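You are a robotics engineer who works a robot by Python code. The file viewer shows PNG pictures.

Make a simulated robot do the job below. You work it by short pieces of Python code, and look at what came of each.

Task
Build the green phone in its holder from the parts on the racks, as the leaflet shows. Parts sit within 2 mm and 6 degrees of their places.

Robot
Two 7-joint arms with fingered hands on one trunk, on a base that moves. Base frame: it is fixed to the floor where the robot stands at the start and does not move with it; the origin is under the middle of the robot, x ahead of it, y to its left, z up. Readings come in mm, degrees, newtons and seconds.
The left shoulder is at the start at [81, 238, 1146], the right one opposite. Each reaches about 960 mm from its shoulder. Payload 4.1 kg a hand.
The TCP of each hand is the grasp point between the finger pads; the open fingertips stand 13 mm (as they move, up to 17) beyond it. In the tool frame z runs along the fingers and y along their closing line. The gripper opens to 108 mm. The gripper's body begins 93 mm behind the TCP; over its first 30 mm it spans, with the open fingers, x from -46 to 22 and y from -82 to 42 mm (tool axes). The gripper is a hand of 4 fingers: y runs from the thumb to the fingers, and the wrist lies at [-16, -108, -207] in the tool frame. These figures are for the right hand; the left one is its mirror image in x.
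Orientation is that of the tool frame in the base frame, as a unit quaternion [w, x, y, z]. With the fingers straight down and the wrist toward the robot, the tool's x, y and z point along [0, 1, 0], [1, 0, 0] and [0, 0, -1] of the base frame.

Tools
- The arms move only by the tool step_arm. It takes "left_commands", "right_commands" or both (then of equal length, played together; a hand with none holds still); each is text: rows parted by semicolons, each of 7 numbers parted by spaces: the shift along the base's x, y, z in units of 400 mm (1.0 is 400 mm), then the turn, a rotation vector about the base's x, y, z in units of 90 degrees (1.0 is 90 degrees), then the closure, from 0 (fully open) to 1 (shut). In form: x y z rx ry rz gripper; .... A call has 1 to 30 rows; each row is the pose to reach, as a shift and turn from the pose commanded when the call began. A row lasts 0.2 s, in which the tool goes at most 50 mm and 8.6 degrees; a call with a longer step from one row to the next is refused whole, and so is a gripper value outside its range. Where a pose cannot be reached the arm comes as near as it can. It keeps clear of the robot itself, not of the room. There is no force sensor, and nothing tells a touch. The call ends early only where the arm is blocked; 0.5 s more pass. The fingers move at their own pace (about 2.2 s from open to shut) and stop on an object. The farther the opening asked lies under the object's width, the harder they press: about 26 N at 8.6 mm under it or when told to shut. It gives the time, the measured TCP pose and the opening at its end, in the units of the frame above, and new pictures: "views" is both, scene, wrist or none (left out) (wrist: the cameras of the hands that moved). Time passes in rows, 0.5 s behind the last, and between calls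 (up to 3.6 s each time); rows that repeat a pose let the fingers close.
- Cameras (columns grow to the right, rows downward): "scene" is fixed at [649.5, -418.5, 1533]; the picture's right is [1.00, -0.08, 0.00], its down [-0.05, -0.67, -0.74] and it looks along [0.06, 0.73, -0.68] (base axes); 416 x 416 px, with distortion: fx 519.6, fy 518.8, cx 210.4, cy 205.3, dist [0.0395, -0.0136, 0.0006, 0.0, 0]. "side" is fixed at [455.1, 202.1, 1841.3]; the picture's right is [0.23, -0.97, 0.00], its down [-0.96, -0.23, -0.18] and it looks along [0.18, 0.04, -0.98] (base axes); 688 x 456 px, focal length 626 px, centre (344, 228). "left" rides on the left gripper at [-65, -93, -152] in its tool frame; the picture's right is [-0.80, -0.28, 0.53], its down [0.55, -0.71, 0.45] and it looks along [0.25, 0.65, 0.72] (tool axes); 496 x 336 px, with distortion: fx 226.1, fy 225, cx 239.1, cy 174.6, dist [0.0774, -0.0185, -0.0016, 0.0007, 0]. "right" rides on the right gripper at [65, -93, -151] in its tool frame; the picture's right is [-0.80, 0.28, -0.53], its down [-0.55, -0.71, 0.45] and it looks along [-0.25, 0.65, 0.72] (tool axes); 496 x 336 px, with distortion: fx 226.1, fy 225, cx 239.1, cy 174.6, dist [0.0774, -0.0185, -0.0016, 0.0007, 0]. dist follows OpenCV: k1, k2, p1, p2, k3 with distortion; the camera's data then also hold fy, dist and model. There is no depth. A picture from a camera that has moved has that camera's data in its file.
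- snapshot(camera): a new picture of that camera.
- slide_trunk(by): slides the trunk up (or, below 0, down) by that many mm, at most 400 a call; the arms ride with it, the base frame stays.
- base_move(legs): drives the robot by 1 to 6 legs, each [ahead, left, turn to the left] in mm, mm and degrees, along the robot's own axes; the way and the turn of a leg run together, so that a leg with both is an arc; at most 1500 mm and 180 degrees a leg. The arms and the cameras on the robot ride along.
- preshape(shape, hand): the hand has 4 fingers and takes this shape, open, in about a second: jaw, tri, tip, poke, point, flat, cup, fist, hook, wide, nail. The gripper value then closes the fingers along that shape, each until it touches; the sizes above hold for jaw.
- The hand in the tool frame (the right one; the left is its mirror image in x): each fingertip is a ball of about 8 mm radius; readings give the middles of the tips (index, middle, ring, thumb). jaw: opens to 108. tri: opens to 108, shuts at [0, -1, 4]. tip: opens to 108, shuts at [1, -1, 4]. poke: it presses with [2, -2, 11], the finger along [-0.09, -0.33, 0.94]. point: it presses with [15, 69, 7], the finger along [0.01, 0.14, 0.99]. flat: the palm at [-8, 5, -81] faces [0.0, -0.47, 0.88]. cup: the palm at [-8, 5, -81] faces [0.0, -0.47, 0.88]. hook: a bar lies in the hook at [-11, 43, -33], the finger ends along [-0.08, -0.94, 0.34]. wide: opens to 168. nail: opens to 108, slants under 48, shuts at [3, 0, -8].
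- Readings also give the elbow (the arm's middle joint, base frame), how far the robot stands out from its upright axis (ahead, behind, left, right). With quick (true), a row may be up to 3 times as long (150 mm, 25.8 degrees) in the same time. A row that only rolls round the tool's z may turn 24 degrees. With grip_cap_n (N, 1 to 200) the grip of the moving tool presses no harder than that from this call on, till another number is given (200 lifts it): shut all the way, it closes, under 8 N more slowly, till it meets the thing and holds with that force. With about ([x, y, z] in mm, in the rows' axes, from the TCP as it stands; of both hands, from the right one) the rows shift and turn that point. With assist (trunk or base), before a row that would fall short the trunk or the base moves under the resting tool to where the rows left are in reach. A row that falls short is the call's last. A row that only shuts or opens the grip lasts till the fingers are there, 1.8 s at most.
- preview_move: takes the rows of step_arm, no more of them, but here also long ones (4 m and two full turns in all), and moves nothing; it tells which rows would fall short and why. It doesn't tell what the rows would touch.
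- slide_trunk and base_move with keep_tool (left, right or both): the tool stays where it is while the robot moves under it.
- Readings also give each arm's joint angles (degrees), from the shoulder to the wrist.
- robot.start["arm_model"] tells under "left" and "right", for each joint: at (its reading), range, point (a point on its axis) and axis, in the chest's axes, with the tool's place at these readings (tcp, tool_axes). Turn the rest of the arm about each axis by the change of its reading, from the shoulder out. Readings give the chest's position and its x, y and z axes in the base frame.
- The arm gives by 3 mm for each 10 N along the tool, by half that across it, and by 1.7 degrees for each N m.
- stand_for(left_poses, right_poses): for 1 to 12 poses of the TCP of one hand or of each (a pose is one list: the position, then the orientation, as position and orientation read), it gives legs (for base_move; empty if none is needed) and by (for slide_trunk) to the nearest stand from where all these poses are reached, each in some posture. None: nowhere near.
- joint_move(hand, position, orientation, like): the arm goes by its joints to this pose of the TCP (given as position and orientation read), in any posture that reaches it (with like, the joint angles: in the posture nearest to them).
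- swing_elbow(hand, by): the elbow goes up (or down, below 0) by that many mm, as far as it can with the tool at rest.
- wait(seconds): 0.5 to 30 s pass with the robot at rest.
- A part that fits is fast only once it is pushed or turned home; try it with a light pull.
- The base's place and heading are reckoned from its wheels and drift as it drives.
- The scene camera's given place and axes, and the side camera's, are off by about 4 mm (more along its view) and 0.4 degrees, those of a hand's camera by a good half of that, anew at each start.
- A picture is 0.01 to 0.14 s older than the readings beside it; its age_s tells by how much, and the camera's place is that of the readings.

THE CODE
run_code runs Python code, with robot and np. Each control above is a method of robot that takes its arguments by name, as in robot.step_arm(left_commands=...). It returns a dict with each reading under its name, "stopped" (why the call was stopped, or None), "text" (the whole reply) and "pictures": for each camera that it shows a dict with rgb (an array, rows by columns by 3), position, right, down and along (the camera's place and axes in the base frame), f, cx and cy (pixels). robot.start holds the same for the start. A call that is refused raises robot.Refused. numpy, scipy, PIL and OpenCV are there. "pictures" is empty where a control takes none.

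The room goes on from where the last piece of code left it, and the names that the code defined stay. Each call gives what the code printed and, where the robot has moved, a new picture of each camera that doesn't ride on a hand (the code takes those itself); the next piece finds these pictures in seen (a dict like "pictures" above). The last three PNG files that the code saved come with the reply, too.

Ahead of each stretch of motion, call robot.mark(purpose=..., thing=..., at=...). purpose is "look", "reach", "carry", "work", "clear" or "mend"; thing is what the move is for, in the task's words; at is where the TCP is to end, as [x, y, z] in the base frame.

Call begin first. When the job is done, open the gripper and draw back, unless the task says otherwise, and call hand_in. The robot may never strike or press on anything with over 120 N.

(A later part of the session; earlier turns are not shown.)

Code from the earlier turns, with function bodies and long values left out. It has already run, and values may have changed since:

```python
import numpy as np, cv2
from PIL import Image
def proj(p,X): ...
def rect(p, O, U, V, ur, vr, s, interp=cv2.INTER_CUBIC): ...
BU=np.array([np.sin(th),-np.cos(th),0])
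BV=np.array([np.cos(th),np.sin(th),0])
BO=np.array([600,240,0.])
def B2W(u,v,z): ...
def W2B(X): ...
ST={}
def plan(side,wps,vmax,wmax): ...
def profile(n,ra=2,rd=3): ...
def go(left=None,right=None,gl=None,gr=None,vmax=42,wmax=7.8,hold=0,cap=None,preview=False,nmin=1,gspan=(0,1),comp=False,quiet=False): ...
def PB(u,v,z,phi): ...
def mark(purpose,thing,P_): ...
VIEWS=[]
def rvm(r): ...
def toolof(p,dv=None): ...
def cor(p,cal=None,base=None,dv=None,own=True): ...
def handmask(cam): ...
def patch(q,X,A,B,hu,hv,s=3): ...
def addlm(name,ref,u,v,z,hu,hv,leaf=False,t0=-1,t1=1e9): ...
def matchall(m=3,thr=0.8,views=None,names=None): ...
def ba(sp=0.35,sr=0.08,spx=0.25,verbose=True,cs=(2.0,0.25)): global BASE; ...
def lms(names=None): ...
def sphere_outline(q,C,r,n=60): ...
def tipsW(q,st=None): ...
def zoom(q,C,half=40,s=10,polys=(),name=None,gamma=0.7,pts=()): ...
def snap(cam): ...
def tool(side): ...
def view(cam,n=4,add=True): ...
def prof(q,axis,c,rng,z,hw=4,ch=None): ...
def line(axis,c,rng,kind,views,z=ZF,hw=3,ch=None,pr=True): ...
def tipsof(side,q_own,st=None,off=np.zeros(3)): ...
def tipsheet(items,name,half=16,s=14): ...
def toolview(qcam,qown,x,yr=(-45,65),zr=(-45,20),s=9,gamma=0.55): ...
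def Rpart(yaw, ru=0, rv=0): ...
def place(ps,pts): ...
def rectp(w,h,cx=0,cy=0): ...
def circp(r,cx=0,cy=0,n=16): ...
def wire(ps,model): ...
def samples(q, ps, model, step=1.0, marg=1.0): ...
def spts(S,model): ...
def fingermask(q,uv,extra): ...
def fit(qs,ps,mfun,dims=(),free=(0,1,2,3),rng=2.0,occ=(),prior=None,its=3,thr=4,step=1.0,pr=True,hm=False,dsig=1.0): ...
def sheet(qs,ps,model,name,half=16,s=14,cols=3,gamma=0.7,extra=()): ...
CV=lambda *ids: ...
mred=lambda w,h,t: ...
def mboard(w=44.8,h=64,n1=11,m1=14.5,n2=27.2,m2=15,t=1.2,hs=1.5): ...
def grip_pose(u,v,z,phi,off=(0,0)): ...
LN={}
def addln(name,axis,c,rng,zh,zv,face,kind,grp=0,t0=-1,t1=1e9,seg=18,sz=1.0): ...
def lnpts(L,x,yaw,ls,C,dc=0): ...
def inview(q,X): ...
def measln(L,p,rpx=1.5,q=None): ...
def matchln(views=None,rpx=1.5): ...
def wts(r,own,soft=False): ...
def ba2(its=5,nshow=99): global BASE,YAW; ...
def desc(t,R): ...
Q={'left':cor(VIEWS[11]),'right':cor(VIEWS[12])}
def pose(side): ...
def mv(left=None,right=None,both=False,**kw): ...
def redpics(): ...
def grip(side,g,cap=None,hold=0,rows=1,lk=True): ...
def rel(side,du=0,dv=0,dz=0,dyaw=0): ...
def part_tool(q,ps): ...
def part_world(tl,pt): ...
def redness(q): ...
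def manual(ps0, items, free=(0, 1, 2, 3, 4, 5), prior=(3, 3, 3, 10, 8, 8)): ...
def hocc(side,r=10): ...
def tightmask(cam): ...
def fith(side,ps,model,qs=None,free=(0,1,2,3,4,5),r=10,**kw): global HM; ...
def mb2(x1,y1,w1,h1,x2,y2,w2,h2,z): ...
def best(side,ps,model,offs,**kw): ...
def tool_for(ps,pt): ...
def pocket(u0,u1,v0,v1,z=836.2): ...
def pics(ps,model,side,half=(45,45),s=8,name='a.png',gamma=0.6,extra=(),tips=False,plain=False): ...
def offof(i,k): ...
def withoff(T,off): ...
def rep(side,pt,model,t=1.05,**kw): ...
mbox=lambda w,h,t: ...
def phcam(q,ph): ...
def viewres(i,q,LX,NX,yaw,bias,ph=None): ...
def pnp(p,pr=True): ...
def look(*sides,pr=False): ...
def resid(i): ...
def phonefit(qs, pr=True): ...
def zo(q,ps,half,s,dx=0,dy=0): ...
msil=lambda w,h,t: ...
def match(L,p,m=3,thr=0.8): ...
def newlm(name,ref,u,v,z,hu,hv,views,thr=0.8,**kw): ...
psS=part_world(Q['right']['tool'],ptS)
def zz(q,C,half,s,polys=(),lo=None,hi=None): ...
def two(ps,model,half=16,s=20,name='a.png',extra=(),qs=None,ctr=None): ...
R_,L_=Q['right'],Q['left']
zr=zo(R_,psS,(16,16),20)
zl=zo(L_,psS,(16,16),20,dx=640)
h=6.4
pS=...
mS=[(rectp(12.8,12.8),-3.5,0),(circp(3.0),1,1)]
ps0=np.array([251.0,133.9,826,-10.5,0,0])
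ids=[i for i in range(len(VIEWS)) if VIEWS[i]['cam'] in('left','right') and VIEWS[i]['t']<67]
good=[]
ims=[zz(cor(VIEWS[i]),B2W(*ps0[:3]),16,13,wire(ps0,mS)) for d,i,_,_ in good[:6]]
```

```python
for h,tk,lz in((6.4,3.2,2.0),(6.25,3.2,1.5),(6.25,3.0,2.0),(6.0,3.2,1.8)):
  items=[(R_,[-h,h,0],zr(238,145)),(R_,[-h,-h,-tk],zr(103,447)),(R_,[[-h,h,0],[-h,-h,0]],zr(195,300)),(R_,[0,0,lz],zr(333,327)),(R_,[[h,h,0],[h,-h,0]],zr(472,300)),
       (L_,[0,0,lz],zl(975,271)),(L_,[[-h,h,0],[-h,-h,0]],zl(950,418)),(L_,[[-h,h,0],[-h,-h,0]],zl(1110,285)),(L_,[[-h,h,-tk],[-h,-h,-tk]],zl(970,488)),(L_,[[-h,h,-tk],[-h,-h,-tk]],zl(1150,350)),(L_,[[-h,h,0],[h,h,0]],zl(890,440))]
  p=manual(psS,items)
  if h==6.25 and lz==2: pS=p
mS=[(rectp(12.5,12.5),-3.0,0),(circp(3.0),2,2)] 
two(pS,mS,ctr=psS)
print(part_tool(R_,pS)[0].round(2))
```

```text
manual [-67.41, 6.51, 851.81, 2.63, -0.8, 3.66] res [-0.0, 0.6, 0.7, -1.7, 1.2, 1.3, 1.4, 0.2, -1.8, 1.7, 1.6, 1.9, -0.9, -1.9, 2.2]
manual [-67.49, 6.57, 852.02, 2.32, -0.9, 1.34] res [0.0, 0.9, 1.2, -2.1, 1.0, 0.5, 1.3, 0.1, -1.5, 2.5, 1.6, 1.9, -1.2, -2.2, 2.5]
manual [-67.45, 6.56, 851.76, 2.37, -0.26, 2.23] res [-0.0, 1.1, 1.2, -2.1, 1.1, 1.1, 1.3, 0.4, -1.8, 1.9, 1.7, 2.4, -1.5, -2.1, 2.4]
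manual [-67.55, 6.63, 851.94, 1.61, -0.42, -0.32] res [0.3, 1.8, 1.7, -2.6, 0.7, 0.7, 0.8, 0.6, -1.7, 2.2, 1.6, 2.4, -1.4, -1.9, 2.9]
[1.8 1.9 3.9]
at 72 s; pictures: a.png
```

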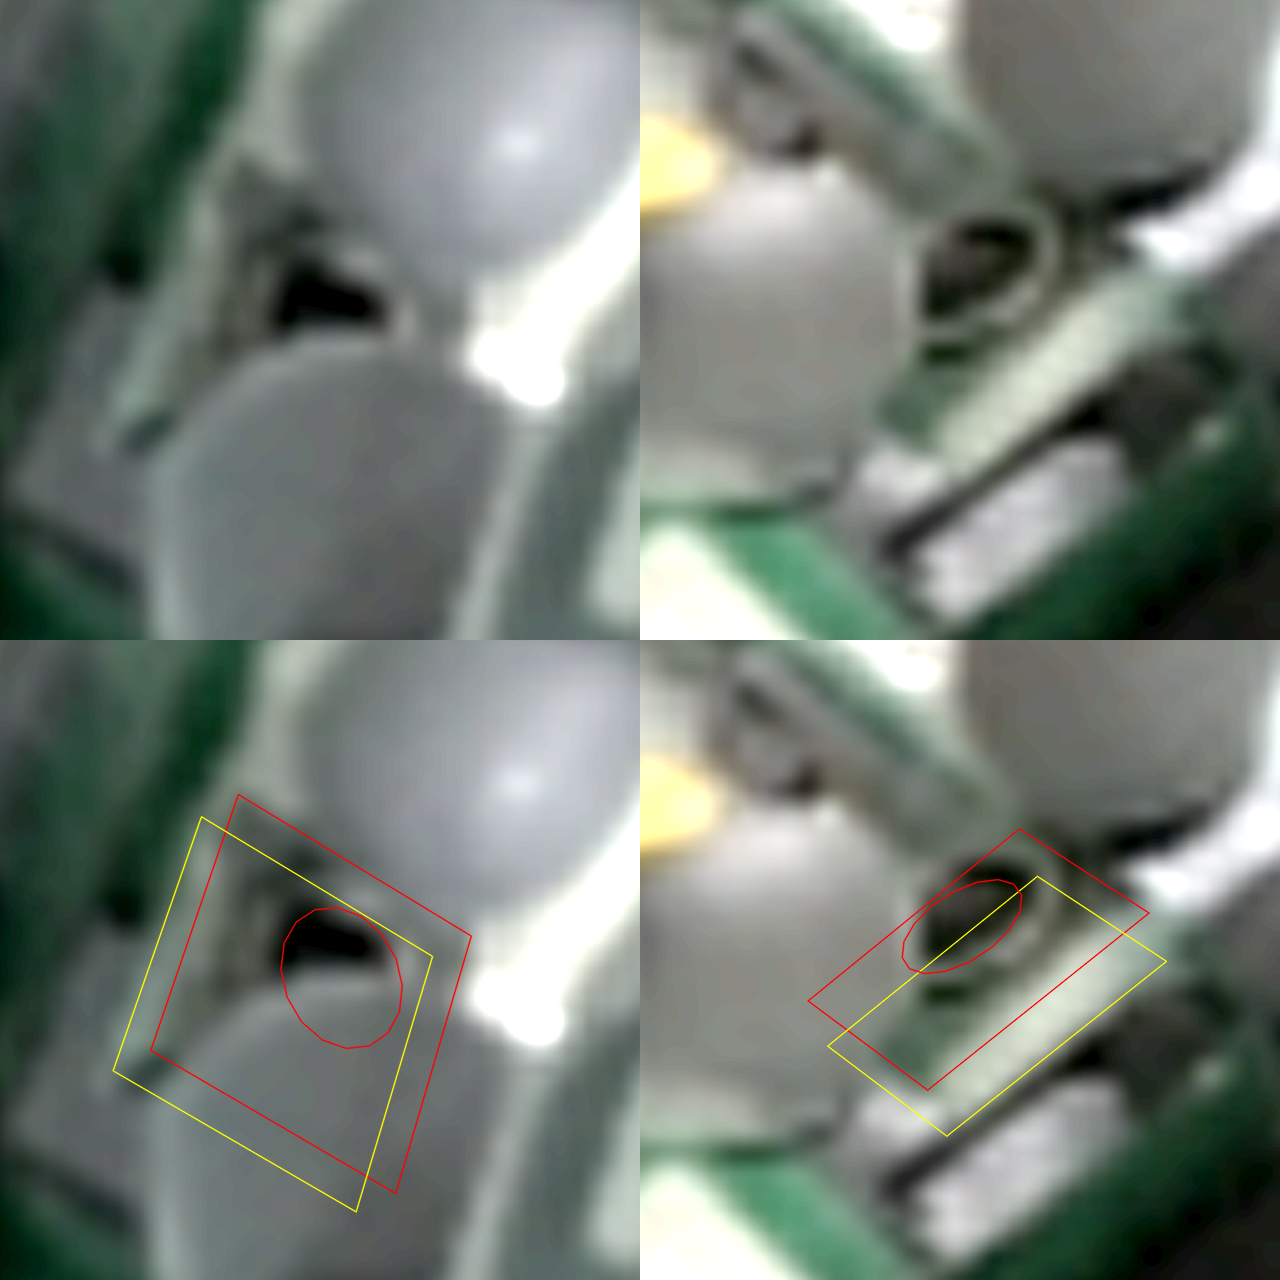

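```python
for n,L in LN.items(): print(n,{k:(np.round(v,2) if k not in('obs',) and not isinstance(v,str) else (v if isinstance(v,str) else len(v))) for k,v in L.items()})
def topg(q,ur,vr,z,s,polys=(),grid=5,lo=None,hi=None):
    im=rect(q,BO+[0,0,z],BU,BV,ur,vr,s).astype(float)
    lo=np.percentile(im,0.5) if lo is None else lo; hi=np.percentile(im,97) if hi is None else hi
    im=np.ascontiguousarray((255*np.clip((im-lo)/(hi-lo),0,1)**0.8).astype(np.uint8))
    for u in np.arange(np.ceil(ur[0]/grid)*grid,ur[1],grid):
        x=int(round((u-ur[0])*s)); cv2.line(im,(x,0),(x,8),(255,0,0),1); cv2.putText(im,'%d'%u,(x+2,20),0,0.4,(255,0,0),1)
    for v in np.arange(np.ceil(vr[0]/grid)*grid,vr[1],grid):
        y=int(round((vr[1]-v)*s)); cv2.line(im,(0,y),(8,y),(255,0,0),1); cv2.putText(im,'%d'%v,(10,y+4),0,0.4,(255,0,0),1)
    for b in polys:
        cv2.rectangle(im,(int(round((b[0]-ur[0])*s)),int(round((vr[1]-b[2])*s))),(int(round((b[1]-ur[0])*s)),int(round((vr[1]-b[3])*s))),(255,0,255),1)
    return im
pks=[(-73.8,-60.0,-0.3,13.6),(-59.1,-47.4,-0.3,11.2)]
ims=[topg(cor(VIEWS[i]),(-82,-42),(-10,22),836.5,16,pks) for i in(81,80,73,77)]
Image.fromarray(np.vstack([np.hstack(ims[:2]),np.hstack(ims[2:])])).save('a.png')
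```

```text
{'axis': 'v', 'x': array([204.5, 821.7, 821.5]), 'x0': array([204.2, 822.2, 821.5]), 'rng': array([-91.3,  63.7]), 'face': np.int64(1), 'kind': '-', 'grp': np.int64(0), 't0': np.int64(-1), 't1': np.float64(1000000000.0), 'seg': np.int64(30), 'obs': 57, 'sz': np.float64(1.0)}
rL {'axis': 'u', 'x': array([106.9, 822.9, 821.5]), 'x0': array([106.2, 822.2, 821.5]), 'rng': array([-22, 167]), 'face': np.int64(-1), 'kind': '+', 'grp': np.int64(0), 't0': np.int64(-1), 't1': np.float64(1000000000.0), 'seg': np.int64(30), 'obs': 61, 'sz': np.float64(1.0)}
rN {'axis': 'v', 'x': array([-33.5, 820.9, 821.8]), 'x0': array([-32. , 822.2, 821.5]), 'rng': array([116.2, 286.5]), 'face': np.int64(-1), 'kind': '+', 'grp': np.int64(0), 't0': np.int64(-1), 't1': np.float64(1000000000.0), 'seg': np.int64(30), 'obs': 61, 'sz': np.float64(1.0)}
rF {'axis': 'v', 'x': array([174.4, 821.8, 821.5]), 'x0': array([177. , 822.2, 821.5]), 'rng': array([116.2, 286.5]), 'face': np.int64(1), 'kind': '-', 'grp': np.int64(0), 't0': np.int64(-1), 't1': np.float64(1000000000.0), 'seg': np.int64(30), 'obs': 35, 'sz': np.float64(1.0)}
lL {'axis': 'u', 'x': array([-291. ,  821.4,  821.9]), 'x0': array([-291.5,  822.2,  821.5]), 'rng': array([-22, 166]), 'face': np.int64(-1), 'kind': '+', 'grp': np.int64(0), 't0': np.int64(-1), 't1': np.float64(1000000000.0), 'seg': np.int64(30), 'obs': 11, 'sz': np.float64(1.0)}
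lR {'axis': 'u', 'x': array([-111. ,  821.1,  821.2]), 'x0': array([-111.7,  822.2,  821.5]), 'rng': array([-22, 166]), 'face': np.int64(1), 'kind': '-', 'grp': np.int64(0), 't0': np.int64(-1), 't1': np.float64(1000000000.0), 'seg': np.int64(30), 'obs': 73, 'sz': np.float64(1.0)}
lN {'axis': 'v', 'x': array([-31.6, 822.2, 821.6]), 'x0': array([-32. , 822.2, 821.5]), 'rng': array([-281.5, -121.7]), 'face': np.int64(-1), 'kind': '+', 'grp': np.int64(0), 't0': np.int64(-1), 't1': np.float64(1000000000.0), 'seg': np.int64(30), 'obs': 22, 'sz': np.float64(1.0)}
lF {'axis': 'v', 'x': array([174.6, 821.6, 821.5]), 'x0': array([176. , 822.2, 821.5]), 'rng': array([-281.5, -121.7]), 'face': np.int64(1), 'kind': '-', 'grp': np.int64(0), 't0': np.int64(-1), 't1': np.float64(1000000000.0), 'seg': np.int64(30), 'obs': 21, 'sz': np.float64(1.0)}
tapeR {'axis': 'u', 'x': array([-12.8, 835.5, 836.3]), 'x0': array([-12.5, 836.3, 836.3]), 'rng': array([ 7, 58]), 'face': np.int64(0), 'kind': 'y-', 'grp': np.int64(1), 't0': np.int64(-1), 't1': np.float64(1000000000.0), 'seg': np.int64(18), 'obs': 54, 'sz': np.float64(1.0)}
redR {'axis': 'u', 'x': array([-63.5, 836.4, 836.5]), 'x0': array([-64. , 836.5, 836.5]), 'rng': array([53.5, 62. ]), 'face': np.int64(0), 'kind': 'dark', 'grp': np.int64(1), 't0': np.int64(-1), 't1': np.int64(24), 'seg': np.int64(18), 'obs': 27, 'sz': np.float64(1.0)}
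camM {'axis': 'u', 'x': array([-59.7, 836.3, 836.5]), 'x0': array([-59.8, 836.5, 836.5]), 'rng': array([3, 9]), 'face': np.int64(0), 'kind': 'dark', 'grp': np.int64(1), 't0': np.int64(-1), 't1': np.float64(1000000000.0), 'seg': np.int64(18), 'obs': 64, 'sz': np.float64(1.0)}
goldR {'axis': 'u', 'x': array([-47.1, 836.4, 836.5]), 'x0': array([-47.3, 836.5, 836.5]), 'rng': array([3, 9]), 'face': np.int64(0), 'kind': 'dark', 'grp': np.int64(1), 't0': np.int64(-1), 't1': np.int64(24), 'seg': np.int64(18), 'obs': 42, 'sz': np.float64(1.0)}
redN {'axis': 'v', 'x': array([ 50.3, 836.6, 836.5]), 'x0': array([ 51.2, 836.5, 836.5]), 'rng': array([-71, -66]), 'face': np.int64(0), 'kind': 'dark', 'grp': np.int64(1), 't0': np.int64(-1), 't1': np.int64(24), 'seg': np.int64(18), 'obs': 33, 'sz': np.float64(1.0)}
silF {'axis': 'v', 'x': array([ 13.5, 836.6, 836.5]), 'x0': array([ 14.2, 836.5, 836.5]), 'rng': array([-70. , -62.5]), 'face': np.int64(0), 'kind': 'dark', 'grp': np.int64(1), 't0': np.int64(-1), 't1': np.int64(24), 'seg': np.int64(18), 'obs': 51, 'sz': np.float64(1.0)}
spkF {'axis': 'v', 'x': array([ 24.4, 836.7, 836.5]), 'x0': array([ 25.3, 836.5, 836.5]), 'rng': array([64, 79]), 'face': np.int64(0), 'kind': 'dark', 'grp': np.int64(1), 't0': np.int64(-1), 't1': np.float64(1000000000.0), 'seg': np.int64(18), 'obs': 58, 'sz': np.float64(1.0)}
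motN {'axis': 'v', 'x': array([ 52. , 836.1, 836.5]), 'x0': array([ 53. , 836.5, 836.5]), 'rng': array([68, 76]), 'face': np.int64(0), 'kind': 'dark', 'grp': np.int64(1), 't0': np.int64(-1), 't1': np.float64(1000000000.0), 'seg': np.int64(18), 'obs': 39, 'sz': np.float64(1.0)}
batR {'axis': 'u', 'x': array([ 61. , 836.4, 836.5]), 'x0': array([ 60.6, 836.5, 836.5]), 'rng': array([ 6, 50]), 'face': np.int64(0), 'kind': 'dark', 'grp': np.int64(1), 't0': np.int64(-1), 't1': np.float64(1000000000.0), 'seg': np.int64(14), 'obs': 63, 'sz': np.float64(1.0)}
brdR {'axis': 'u', 'x': array([-28. , 835.8, 836.1]), 'x0': array([-28.3, 837.5, 836.2]), 'rng': array([ 5, 60]), 'face': np.int64(-1), 'kind': '-', 'grp': np.int64(1), 't0': np.int64(-1), 't1': np.int64(24), 'seg': np.int64(18), 'obs': 44, 'sz': np.float64(1.0)}
linF {'axis': 'v', 'x': array([ 64.1, 840.7, 835.9]), 'x0': array([ 64.9, 840. , 836.2]), 'rng': array([-60, -31]), 'face': np.int64(-1), 'kind': '-', 'grp': np.int64(1), 't0': np.int64(-1), 't1': np.int64(24), 'seg': np.int64(14), 'obs': 26, 'sz': np.float64(1.0)}
kLn {'axis': 'u', 'x': array([-85.3, 837.2, 834.1]), 'x0': array([-85.3, 837. , 832.8]), 'rng': array([-10,  10]), 'face': np.int64(-1), 'kind': '-', 'grp': np.int64(0), 't0': np.int64(-1), 't1': np.float64(1000000000.0), 'seg': np.int64(11), 'obs': 64, 'sz': np.float64(1.0)}
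kLf {'axis': 'u', 'x': array([-85.3, 837.6, 834.1]), 'x0': array([-85.3, 837. , 832.8]), 'rng': array([54, 75]), 'face': np.int64(-1), 'kind': '-', 'grp': np.int64(0), 't0': np.int64(-1), 't1': np.float64(1000000000.0), 'seg': np.int64(11), 'obs': 31, 'sz': np.float64(1.0)}
kRn {'axis': 'u', 'x': array([ 93.5, 837.1, 834. ]), 'x0': array([ 93.5, 837. , 832.8]), 'rng': array([-10,  10]), 'face': np.int64(1), 'kind': '+', 'grp': np.int64(0), 't0': np.int64(-1), 't1': np.float64(1000000000.0), 'seg': np.int64(11), 'obs': 38, 'sz': np.float64(1.0)}
kRf {'axis': 'u', 'x': array([ 93.3, 837.3, 832.9]), 'x0': array([ 93.5, 837. , 832.8]), 'rng': array([54, 75]), 'face': np.int64(1), 'kind': '+', 'grp': np.int64(0), 't0': np.int64(-1), 't1': np.float64(1000000000.0), 'seg': np.int64(11), 'obs': 21, 'sz': np.float64(1.0)}
kNl {'axis': 'v', 'x': array([-13. , 837.5, 834.2]), 'x0': array([-12.6, 837. , 832.8]), 'rng': array([-83, -60]), 'face': np.int64(-1), 'kind': '-', 'grp': np.int64(0), 't0': np.int64(-1), 't1': np.float64(1000000000.0), 'seg': np.int64(11), 'obs': 45, 'sz': np.float64(1.0)}
kI1 {'axis': 'u', 'x': array([-58. , 837.5, 833.1]), 'x0': array([-57.8, 837. , 832.8]), 'rng': array([-11. ,  -5.5]), 'face': np.int64(1), 'kind': '+', 'grp': np.int64(0), 't0': np.int64(-1), 't1': np.float64(1000000000.0), 'seg': np.int64(11), 'obs': 39, 'sz': np.float64(1.0)}
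kI2 {'axis': 'u', 'x': array([ 66.2, 837. , 833.7]), 'x0': array([ 66.3, 837. , 832.8]), 'rng': array([-11. ,  -5.5]), 'face': np.int64(-1), 'kind': '-', 'grp': np.int64(0), 't0': np.int64(-1), 't1': np.float64(1000000000.0), 'seg': np.int64(11), 'obs': 23, 'sz': np.float64(1.0)}
kI3 {'axis': 'v', 'x': array([ 12. , 837. , 834.4]), 'x0': array([ 11.8, 837. , 832.8]), 'rng': array([-84, -79]), 'face': np.int64(1), 'kind': '+', 'grp': np.int64(0), 't0': np.int64(-1), 't1': np.float64(1000000000.0), 'seg': np.int64(11), 'obs': 5, 'sz': np.float64(1.0)}
kI4 {'axis': 'v', 'x': array([ 51.7, 837. , 832.8]), 'x0': array([ 51.8, 837. , 832.8]), 'rng': array([-84, -79]), 'face': np.int64(-1), 'kind': '-', 'grp': np.int64(0), 't0': np.int64(-1), 't1': np.float64(1000000000.0), 'seg': np.int64(11), 'obs': 17, 'sz': np.float64(1.0)}
tabN {'axis': 'v', 'x': array([-49.7, 818. , 820.5]), 'x0': array([-48. , 820.5, 820.5]), 'rng': array([-280,  290]), 'face': np.int64(0), 'kind': '-', 'grp': np.int64(0), 't0': np.int64(-1), 't1': np.float64(1000000000.0), 'seg': np.int64(40), 'obs': 70, 'sz': np.float64(1.0)}
at 72 s; pictures: a.png
```

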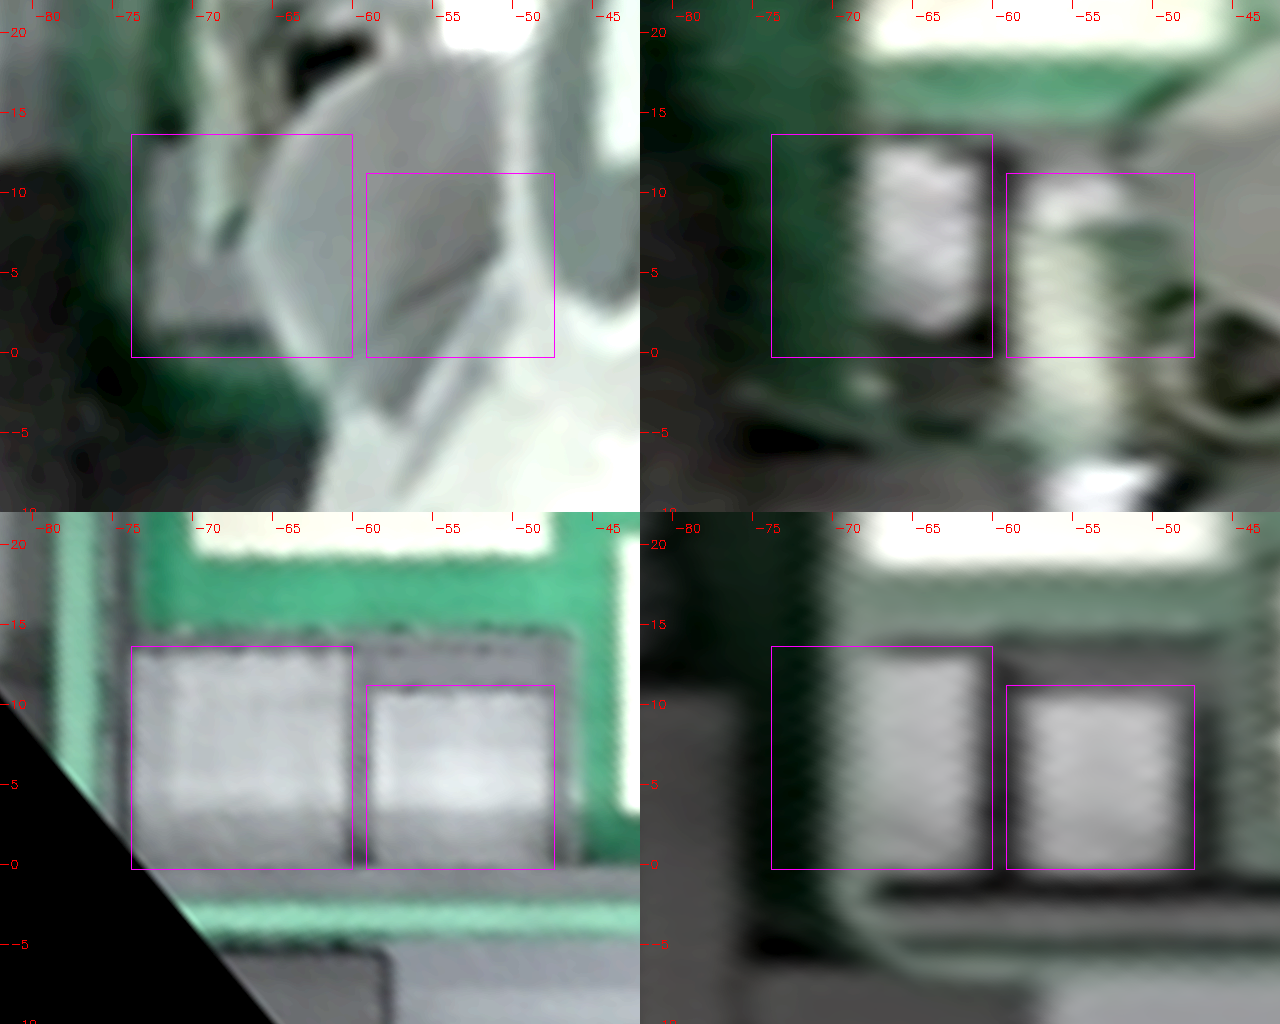

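```python
pS=np.array([-67.5,6.6,852.0,2,0,0]); ptS=part_tool(Q['right'],pS)
mS=[(rectp(12.6,12.6),-4.0,0),(circp(3.0),1.5,1.5)]
P=rel('right',1.1,0.4,-6,-1.5)
r=mv(right=[P],comp=False,both=True,vmax=6)
psS=part_world(Q['right']['tool'],ptS); print(psS.round(2))
two(psS,mS,extra=[pocket(-73.8,-60.0,-0.3,13.6,840.5)])
```

```text
#82 left [-180.78, 130.75, 864.24] yaw -89.90 tilt -0.15 -0.29 | true-cmd [-3.93, -0.39, -1.09] open 57.0 [0.0, 36.3, -3.3] [3.3, -37.6, -3.7] [n 43 med 0.07 sd 0.15 ph [0.39, -0.15, 0.05]]
#83 right [-61.83, 5.69, 849.91] yaw -1.44 tilt -0.16 -0.09 | true-cmd [-2.77, -1.65, -0.69] open 2.2 [2.5, 8.7, -7.1] [1.0, -12.1, -7.9] [n 55 med 0.06 sd 0.19 ph [0.4, -0.15, 0.05]]
[-63.7   7.7 846.2   0.5   0.1  -0.1]
at 74 s; pictures: scene, side, a.png
```

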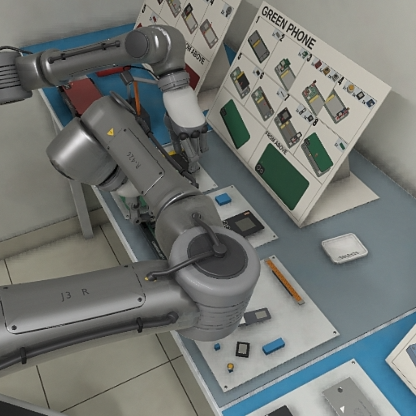

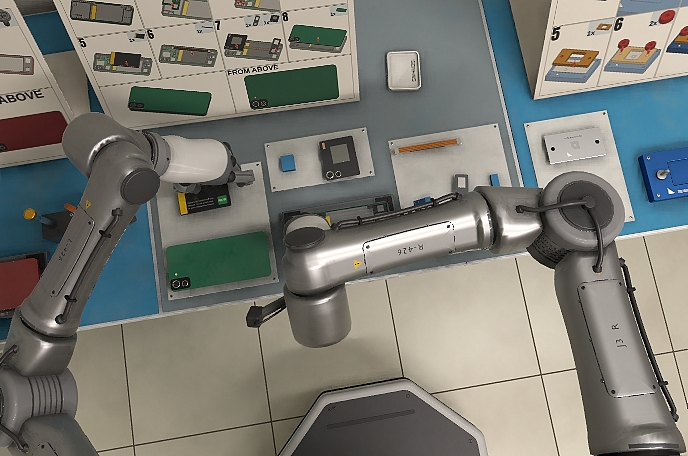

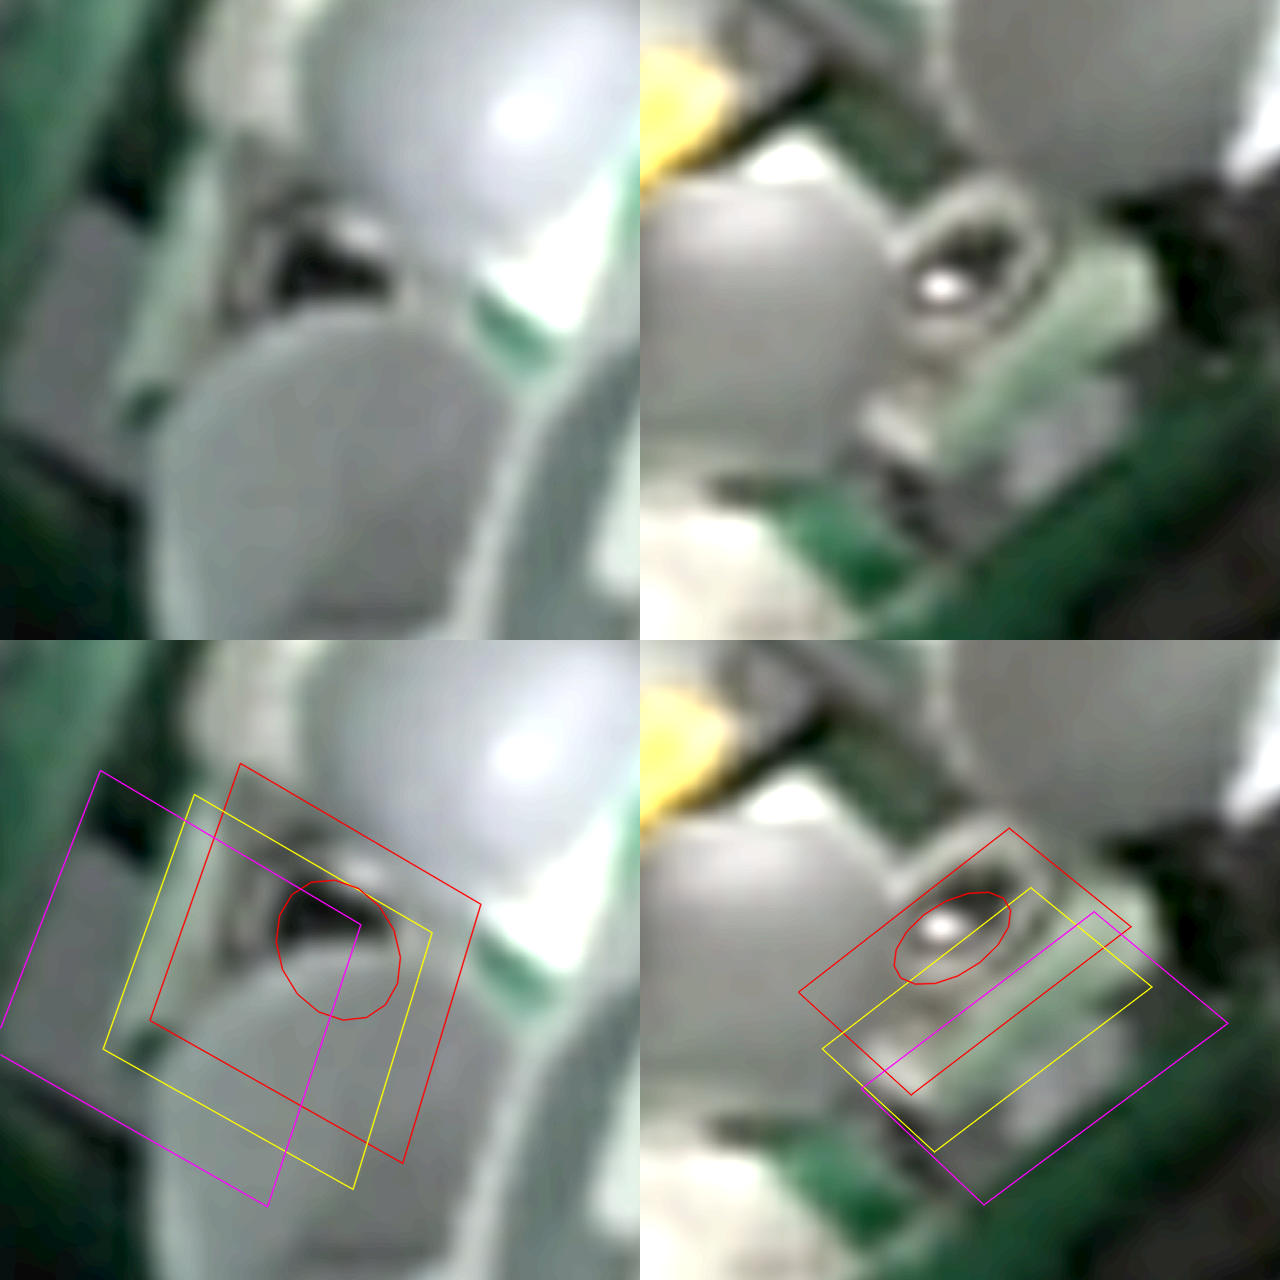

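```python
R_,L_=Q['right'],Q['left']
zr=zo(R_,psS,(16,16),20); zl=zo(L_,psS,(16,16),20,dx=640)
for h,tk,lz in((6.4,3.2,1.5),(6.25,3.2,1.5),(6.25,3.5,1.0)):
  items=[(R_,[-h,h,0],zr(235,128)),(R_,[-h,-h,-tk],zr(108,425)),(R_,[[-h,h,-tk],[-h,-h,-tk]],zr(172,200)),(R_,[0,0,lz],zr(333,300)),(R_,[[h,h,0],[h,-h,0]],zr(475,285)),
       (L_,[0,0,lz],zl(965,263)),(L_,[[-h,h,0],[-h,-h,0]],zl(945,400)),(L_,[[-h,h,0],[-h,-h,0]],zl(1085,262)),(L_,[[-h,h,-tk],[-h,-h,-tk]],zl(975,455)),(L_,[[-h,h,-tk],[-h,-h,-tk]],zl(1130,340)),(L_,[[-h,-h,0],[-h,-h,-tk]],zl(1155,275)),(L_,[[-h,h,-tk],[h,h,-tk]],zl(890,450))]
  p=manual(psS,items)
  if h==6.25 and lz==1.5: pS=p
mS=[(rectp(12.5,12.5),-3.2,0),(circp(3.0),1.5,1.5)] 
two(pS,mS,ctr=psS)
print(part_tool(R_,pS)[0].round(2))
for i in(79,81,83):
    st=VIEWS[i]['st']; print(i,W2B(np.array(st['right_position'])).round(1),W2B(cor(VIEWS[i])['tool'][0]).round(1),{k:st[k] for k in st if 'joint' in k and 'right' in k or 'chest_pos' in k or k=='right_elbow'})
print(list(ST))
```

```text
manual [-64.03, 7.0, 847.42, 5.56, 0.74, 4.29] res [-0.1, -1.0, 1.3, -1.0, -0.7, 1.3, 1.4, 1.4, -0.8, 1.2, 1.0, 3.9, -0.8, -2.3, -0.0, 2.1]
manual [-64.13, 6.99, 847.47, 5.76, 1.24, 3.41] res [-0.2, -0.5, 1.6, -1.2, -1.0, 1.1, 1.2, 2.0, -0.7, 1.2, 1.0, 4.0, -0.9, -2.3, 0.6, 2.6]
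manual [-64.15, 7.0, 847.75, 6.22, 1.23, 2.97] res [-0.1, -0.8, 1.5, -1.0, -0.7, 0.6, 1.3, 1.6, -0.5, 1.7, 0.6, 3.4, -0.6, -2.2, 0.5, 2.6]
[2.3 1.3 2.4]
79 [253.6 130.4 856.2] [252.2 130.6 855. ] {'right_joint angles': [64.8, 62.5, -63.1, 103.9, -130.4, 73.5, -109.7], 'right_elbow': [644.8, -304.2, 1118.4], "right joints allow a turn about the tool's z of": [310.0, -40.0]}
81 [-65.2   5.4 855.8] [-65.6   4.7 855.7] {'right_joint angles': [75.9, 22.6, -68.2, 106.2, -138.4, 98.6, -89.1], 'right_elbow': [651.3, -36.4, 1077.1], "right joints allow a turn about the tool's z of": [280.0, -70.0]}
83 [-60.6   6.7 851.9] [-61.8   5.7 849.9] {'right_joint angles': [75.5, 22.5, -68.6, 106.0, -138.8, 99.2, -88.0], 'right_elbow': [654.0, -35.1, 1074.5], "right joints allow a turn about the tool's z of": [280.0, -70.0]}
['stopped', 'clock', 'left_position', 'left_orientation', 'left_opening', 'left_shape', 'left_fingertips', 'left_joint angles', 'left_elbow', 'right_position', 'right_orientation', 'right_opening', 'right_shape', 'right_fingertips', 'right_joint angles', 'right_elbow', 'trunk travel left (down, up)', 'robot x, y, heading', 'stands out', 'chest position', 'chest axes', 'arm_model', "left joints allow a turn about the tool's z of", "right joints allow a turn about the tool's z of"]
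at 74 s; pictures: a.png
```

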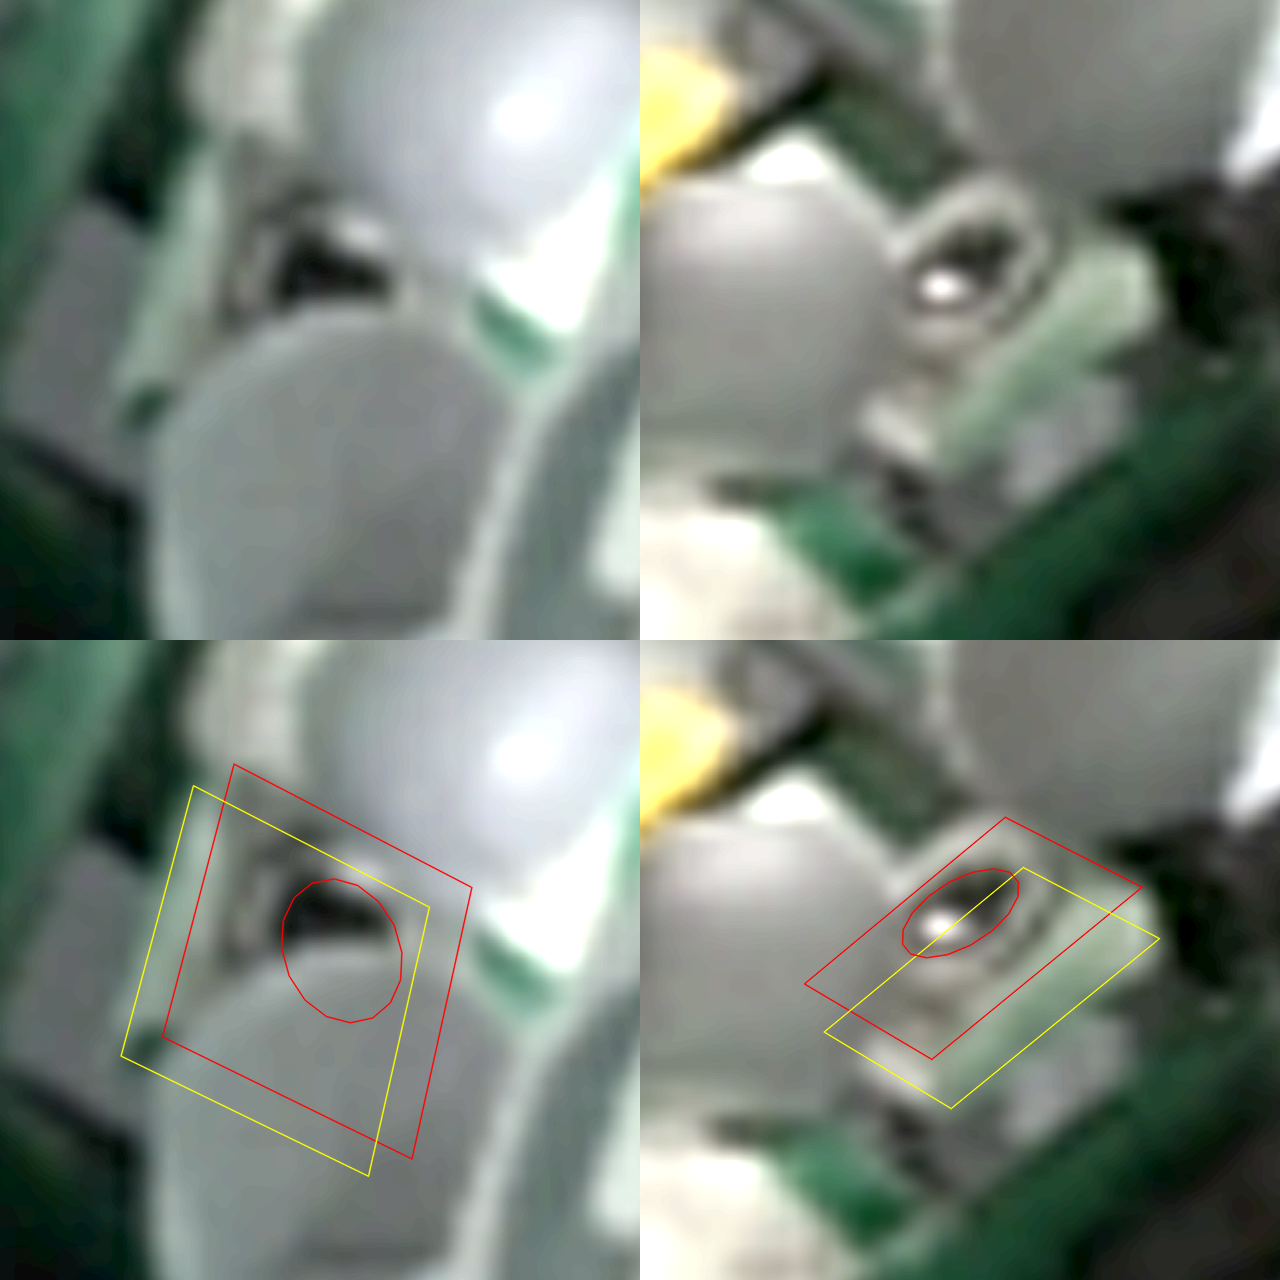

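```python
pS=np.array([-64.15,7.0,847.3,2.2,0,0]); ptS=part_tool(Q['right'],pS)
mS=[(rectp(12.8,12.8),-3.3,0),(circp(3.0),1.5,1.5)]
P=rel('right',-1.5,0.1,-2.5,-1.5)
r=mv(right=[P],comp=False,both=True,vmax=3,nmin=2)
psS=part_world(Q['right']['tool'],ptS); print(psS.round(2))
two(psS,mS,extra=[pocket(-73.8,-60.0,-0.3,13.6,840.5)])
```

```text
#84 left [-180.84, 130.77, 864.61] yaw -89.90 tilt -0.07 -0.25 | true-cmd [-3.99, -0.36, -0.72] open 57.0 [0.0, 36.3, -3.3] [3.3, -37.6, -3.7] [n 43 med 0.10 sd 0.15 ph [0.4, -0.15, 0.05]]
#85 right [-62.68, 5.06, 846.93] yaw -2.96 tilt -0.16 -0.04 | true-cmd [-2.12, -2.38, -1.18] open 2.2 [2.7, 9.4, -7.2] [1.0, -12.1, -7.9] [n 49 med 0.04 sd 0.20 ph [0.4, -0.15, 0.05]]
[-65.    6.4 844.3   0.7   0.    0.1]
at 75 s; pictures: scene, side, a.png
```

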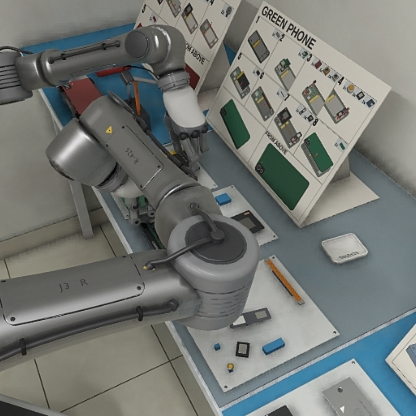

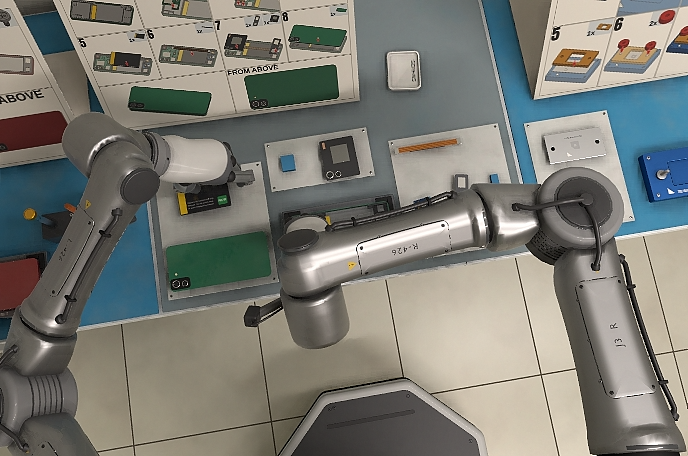

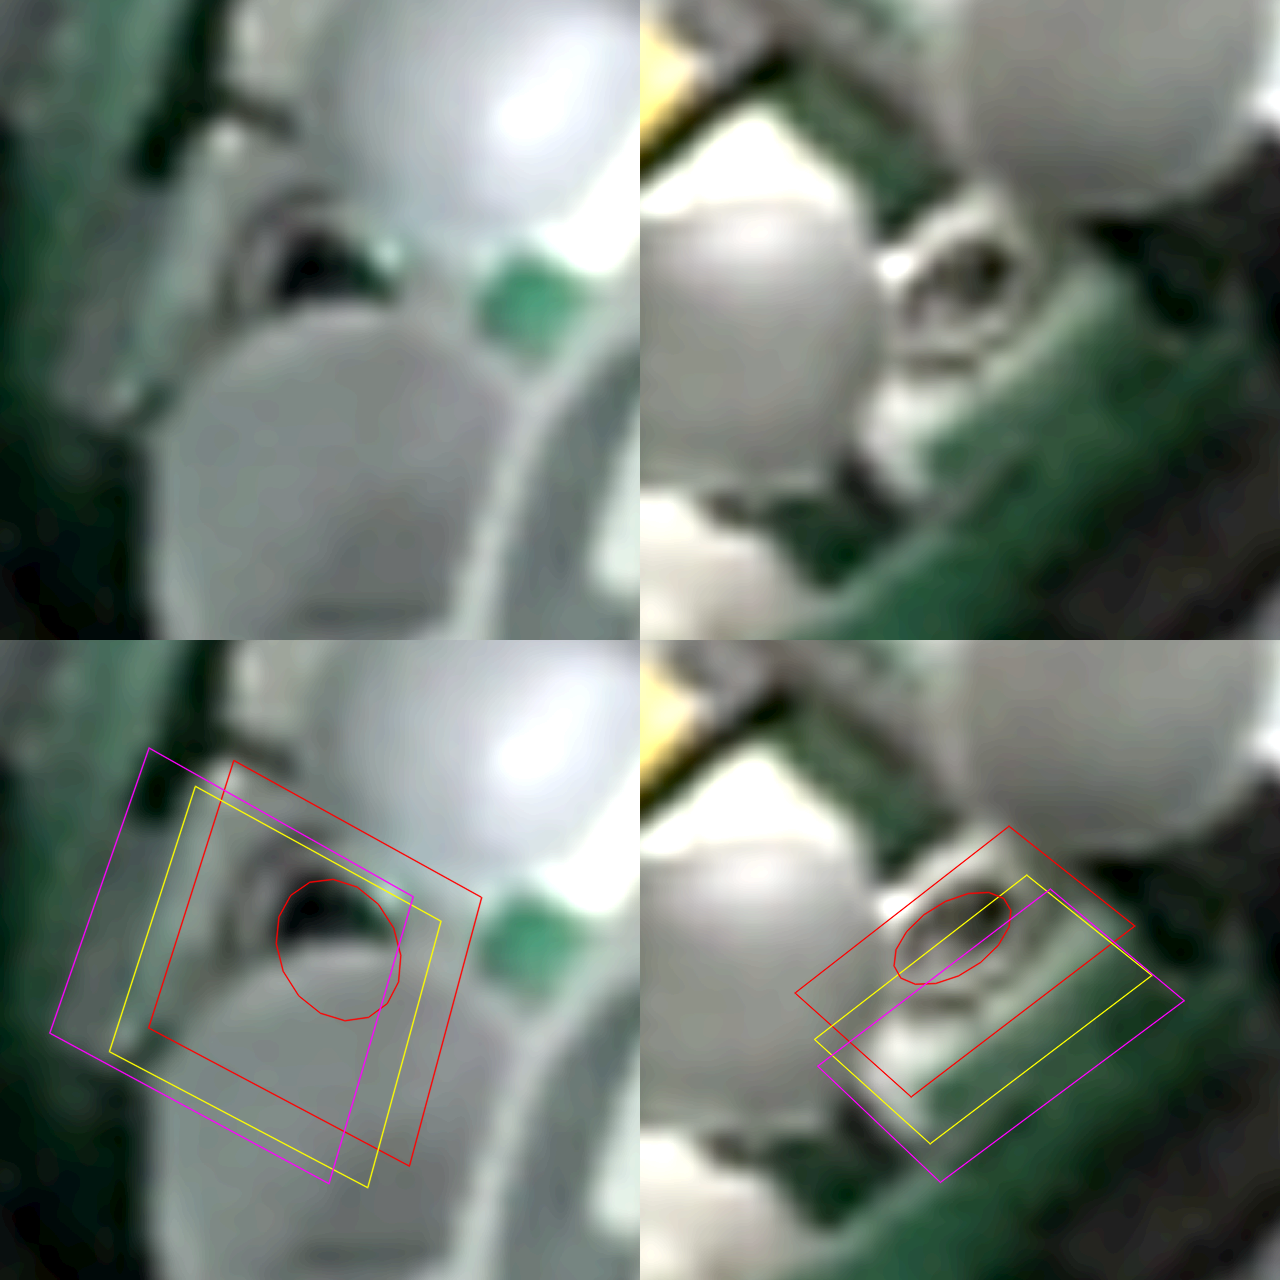

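```python
P=rel('right',-0.9,0.9,-2.8,0)
r=mv(right=[P],comp=False,both=True,vmax=3,nmin=2)
psS=part_world(Q['right']['tool'],ptS); print(psS.round(2))
two(psS,mS,extra=[pocket(-73.8,-60.0,-0.3,13.6,838)])
```

```text
#86 left [-180.79, 130.57, 864.62] yaw -89.92 tilt -0.11 -0.27 | true-cmd [-3.94, -0.57, -0.71] open 57.0 [0.0, 36.3, -3.3] [3.3, -37.6, -3.7] [n 41 med 0.08 sd 0.16 ph [0.4, -0.15, 0.05]]
#87 right [-64.34, 5.4, 845.16] yaw -2.92 tilt -0.24 -0.03 | true-cmd [-2.88, -2.93, -0.15] open 2.8 [2.3, 10.3, -5.5] [2.1, -10.7, -9.1] [n 51 med 0.05 sd 0.20 ph [0.4, -0.15, 0.05]]
[-66.6   6.8 842.5   0.7  -0.1   0.1]
at 76 s; pictures: scene, side, a.png
```

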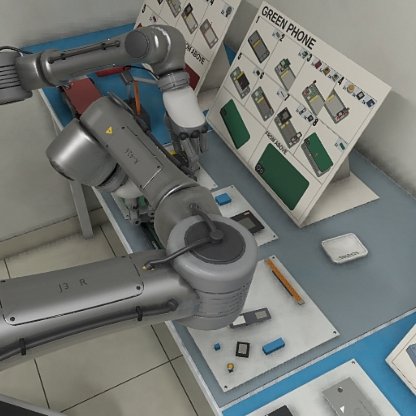

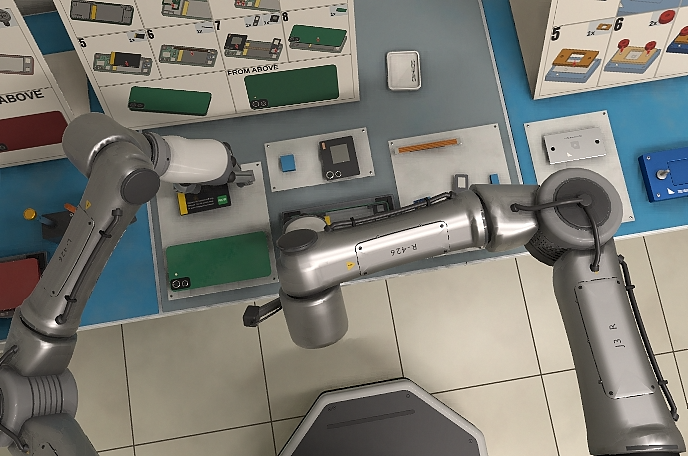

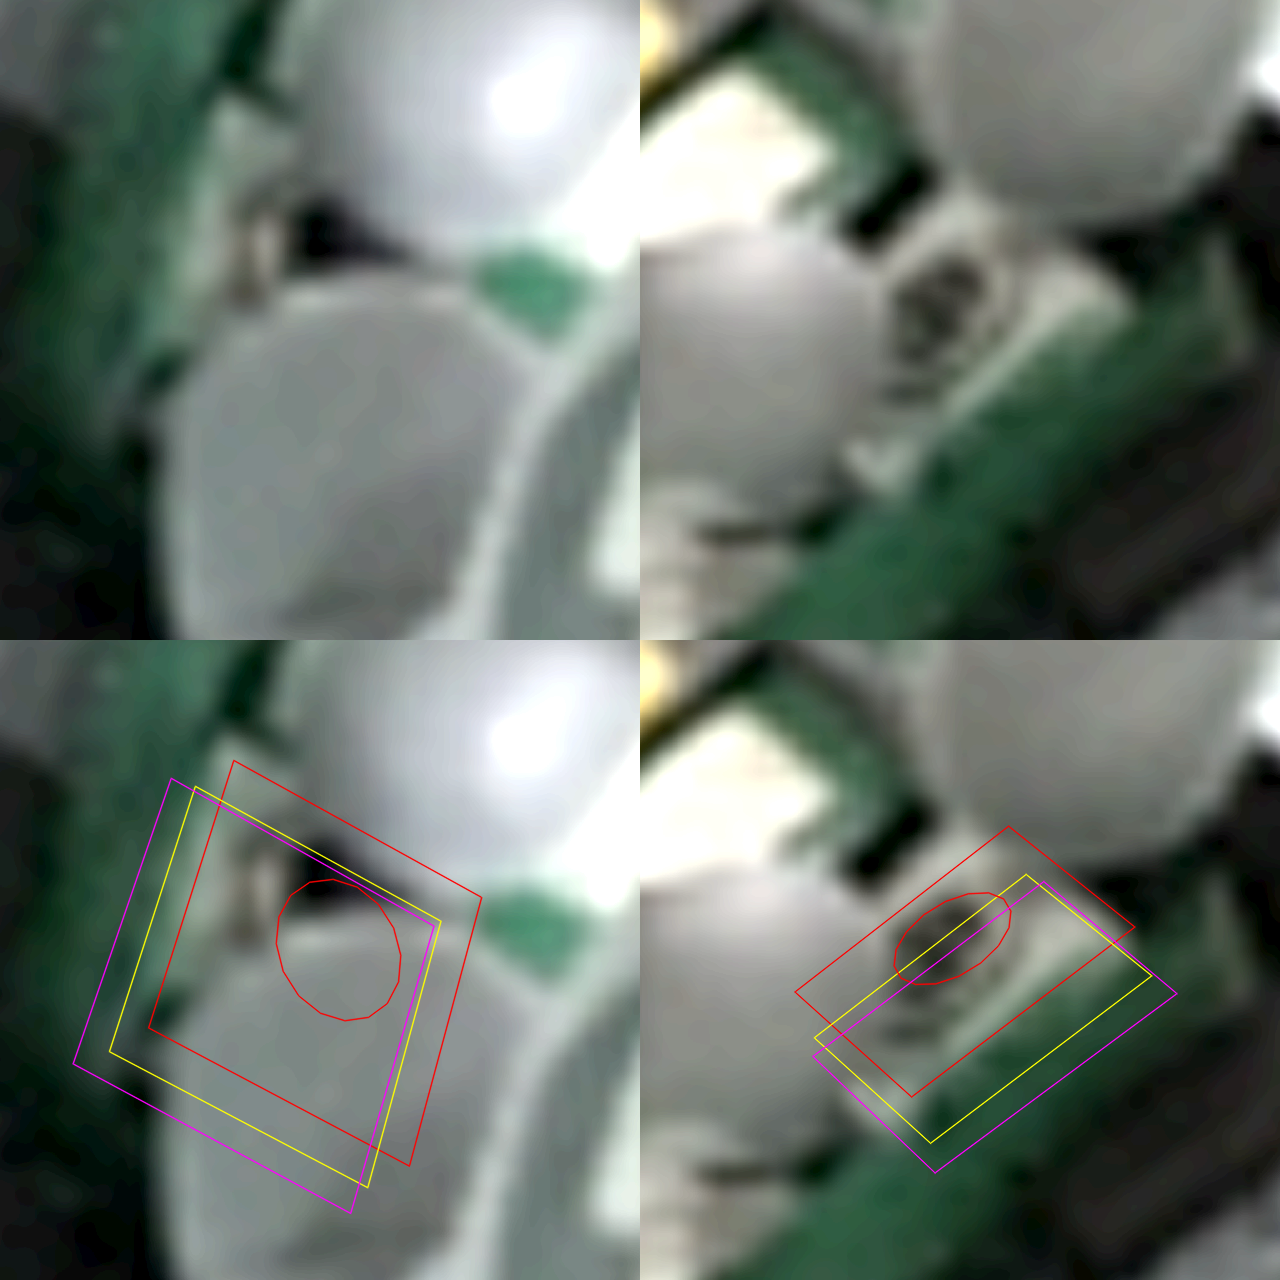

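```python
R_,L_=Q['right'],Q['left']
zr=zo(R_,psS,(16,16),20); zl=zo(L_,psS,(16,16),20,dx=640)
h,tk,lz=6.4,3.3,1.5
items=[(R_,[-h,h,0],zr(228,92)),(R_,[-h,-h,0],zr(160,365)),(R_,[0,0,lz],zr(345,268)),(R_,[[h,h,0],[h,-h,0]],zr(475,280)),
       (L_,[0,0,lz],zl(935,305)),(L_,[[-h,h,0],[-h,-h,0]],zl(950,425)),(L_,[[-h,h,0],[-h,-h,0]],zl(1060,320)),(L_,[[-h,-h,0],[h,-h,0]],zl(1085,255)),(L_,[-h,h,0],zl(885,480))]
p=manual(psS,items)
two(p,mS,ctr=psS,extra=[pocket(-73.8,-60.0,-0.3,13.6,838)])
print([W2B(t).round(1) for t in tipsof('right',R_)])
```

```text
manual [-67.03, 7.85, 843.51, 2.19, -4.48, -2.26] res [0.4, 0.3, 0.6, -1.2, 0.5, 0.5, 0.1, -0.6, -0.2, 0.1, 1.2, -0.7, 1.8, -1.3]
[array([-66.1,  15.8, 850.6]), array([-55.4,   1.3, 905.1]), array([-37.4,  -1.7, 912.6]), array([-67. ,  -5.1, 854.3])]
at 76 s; pictures: a.png
```

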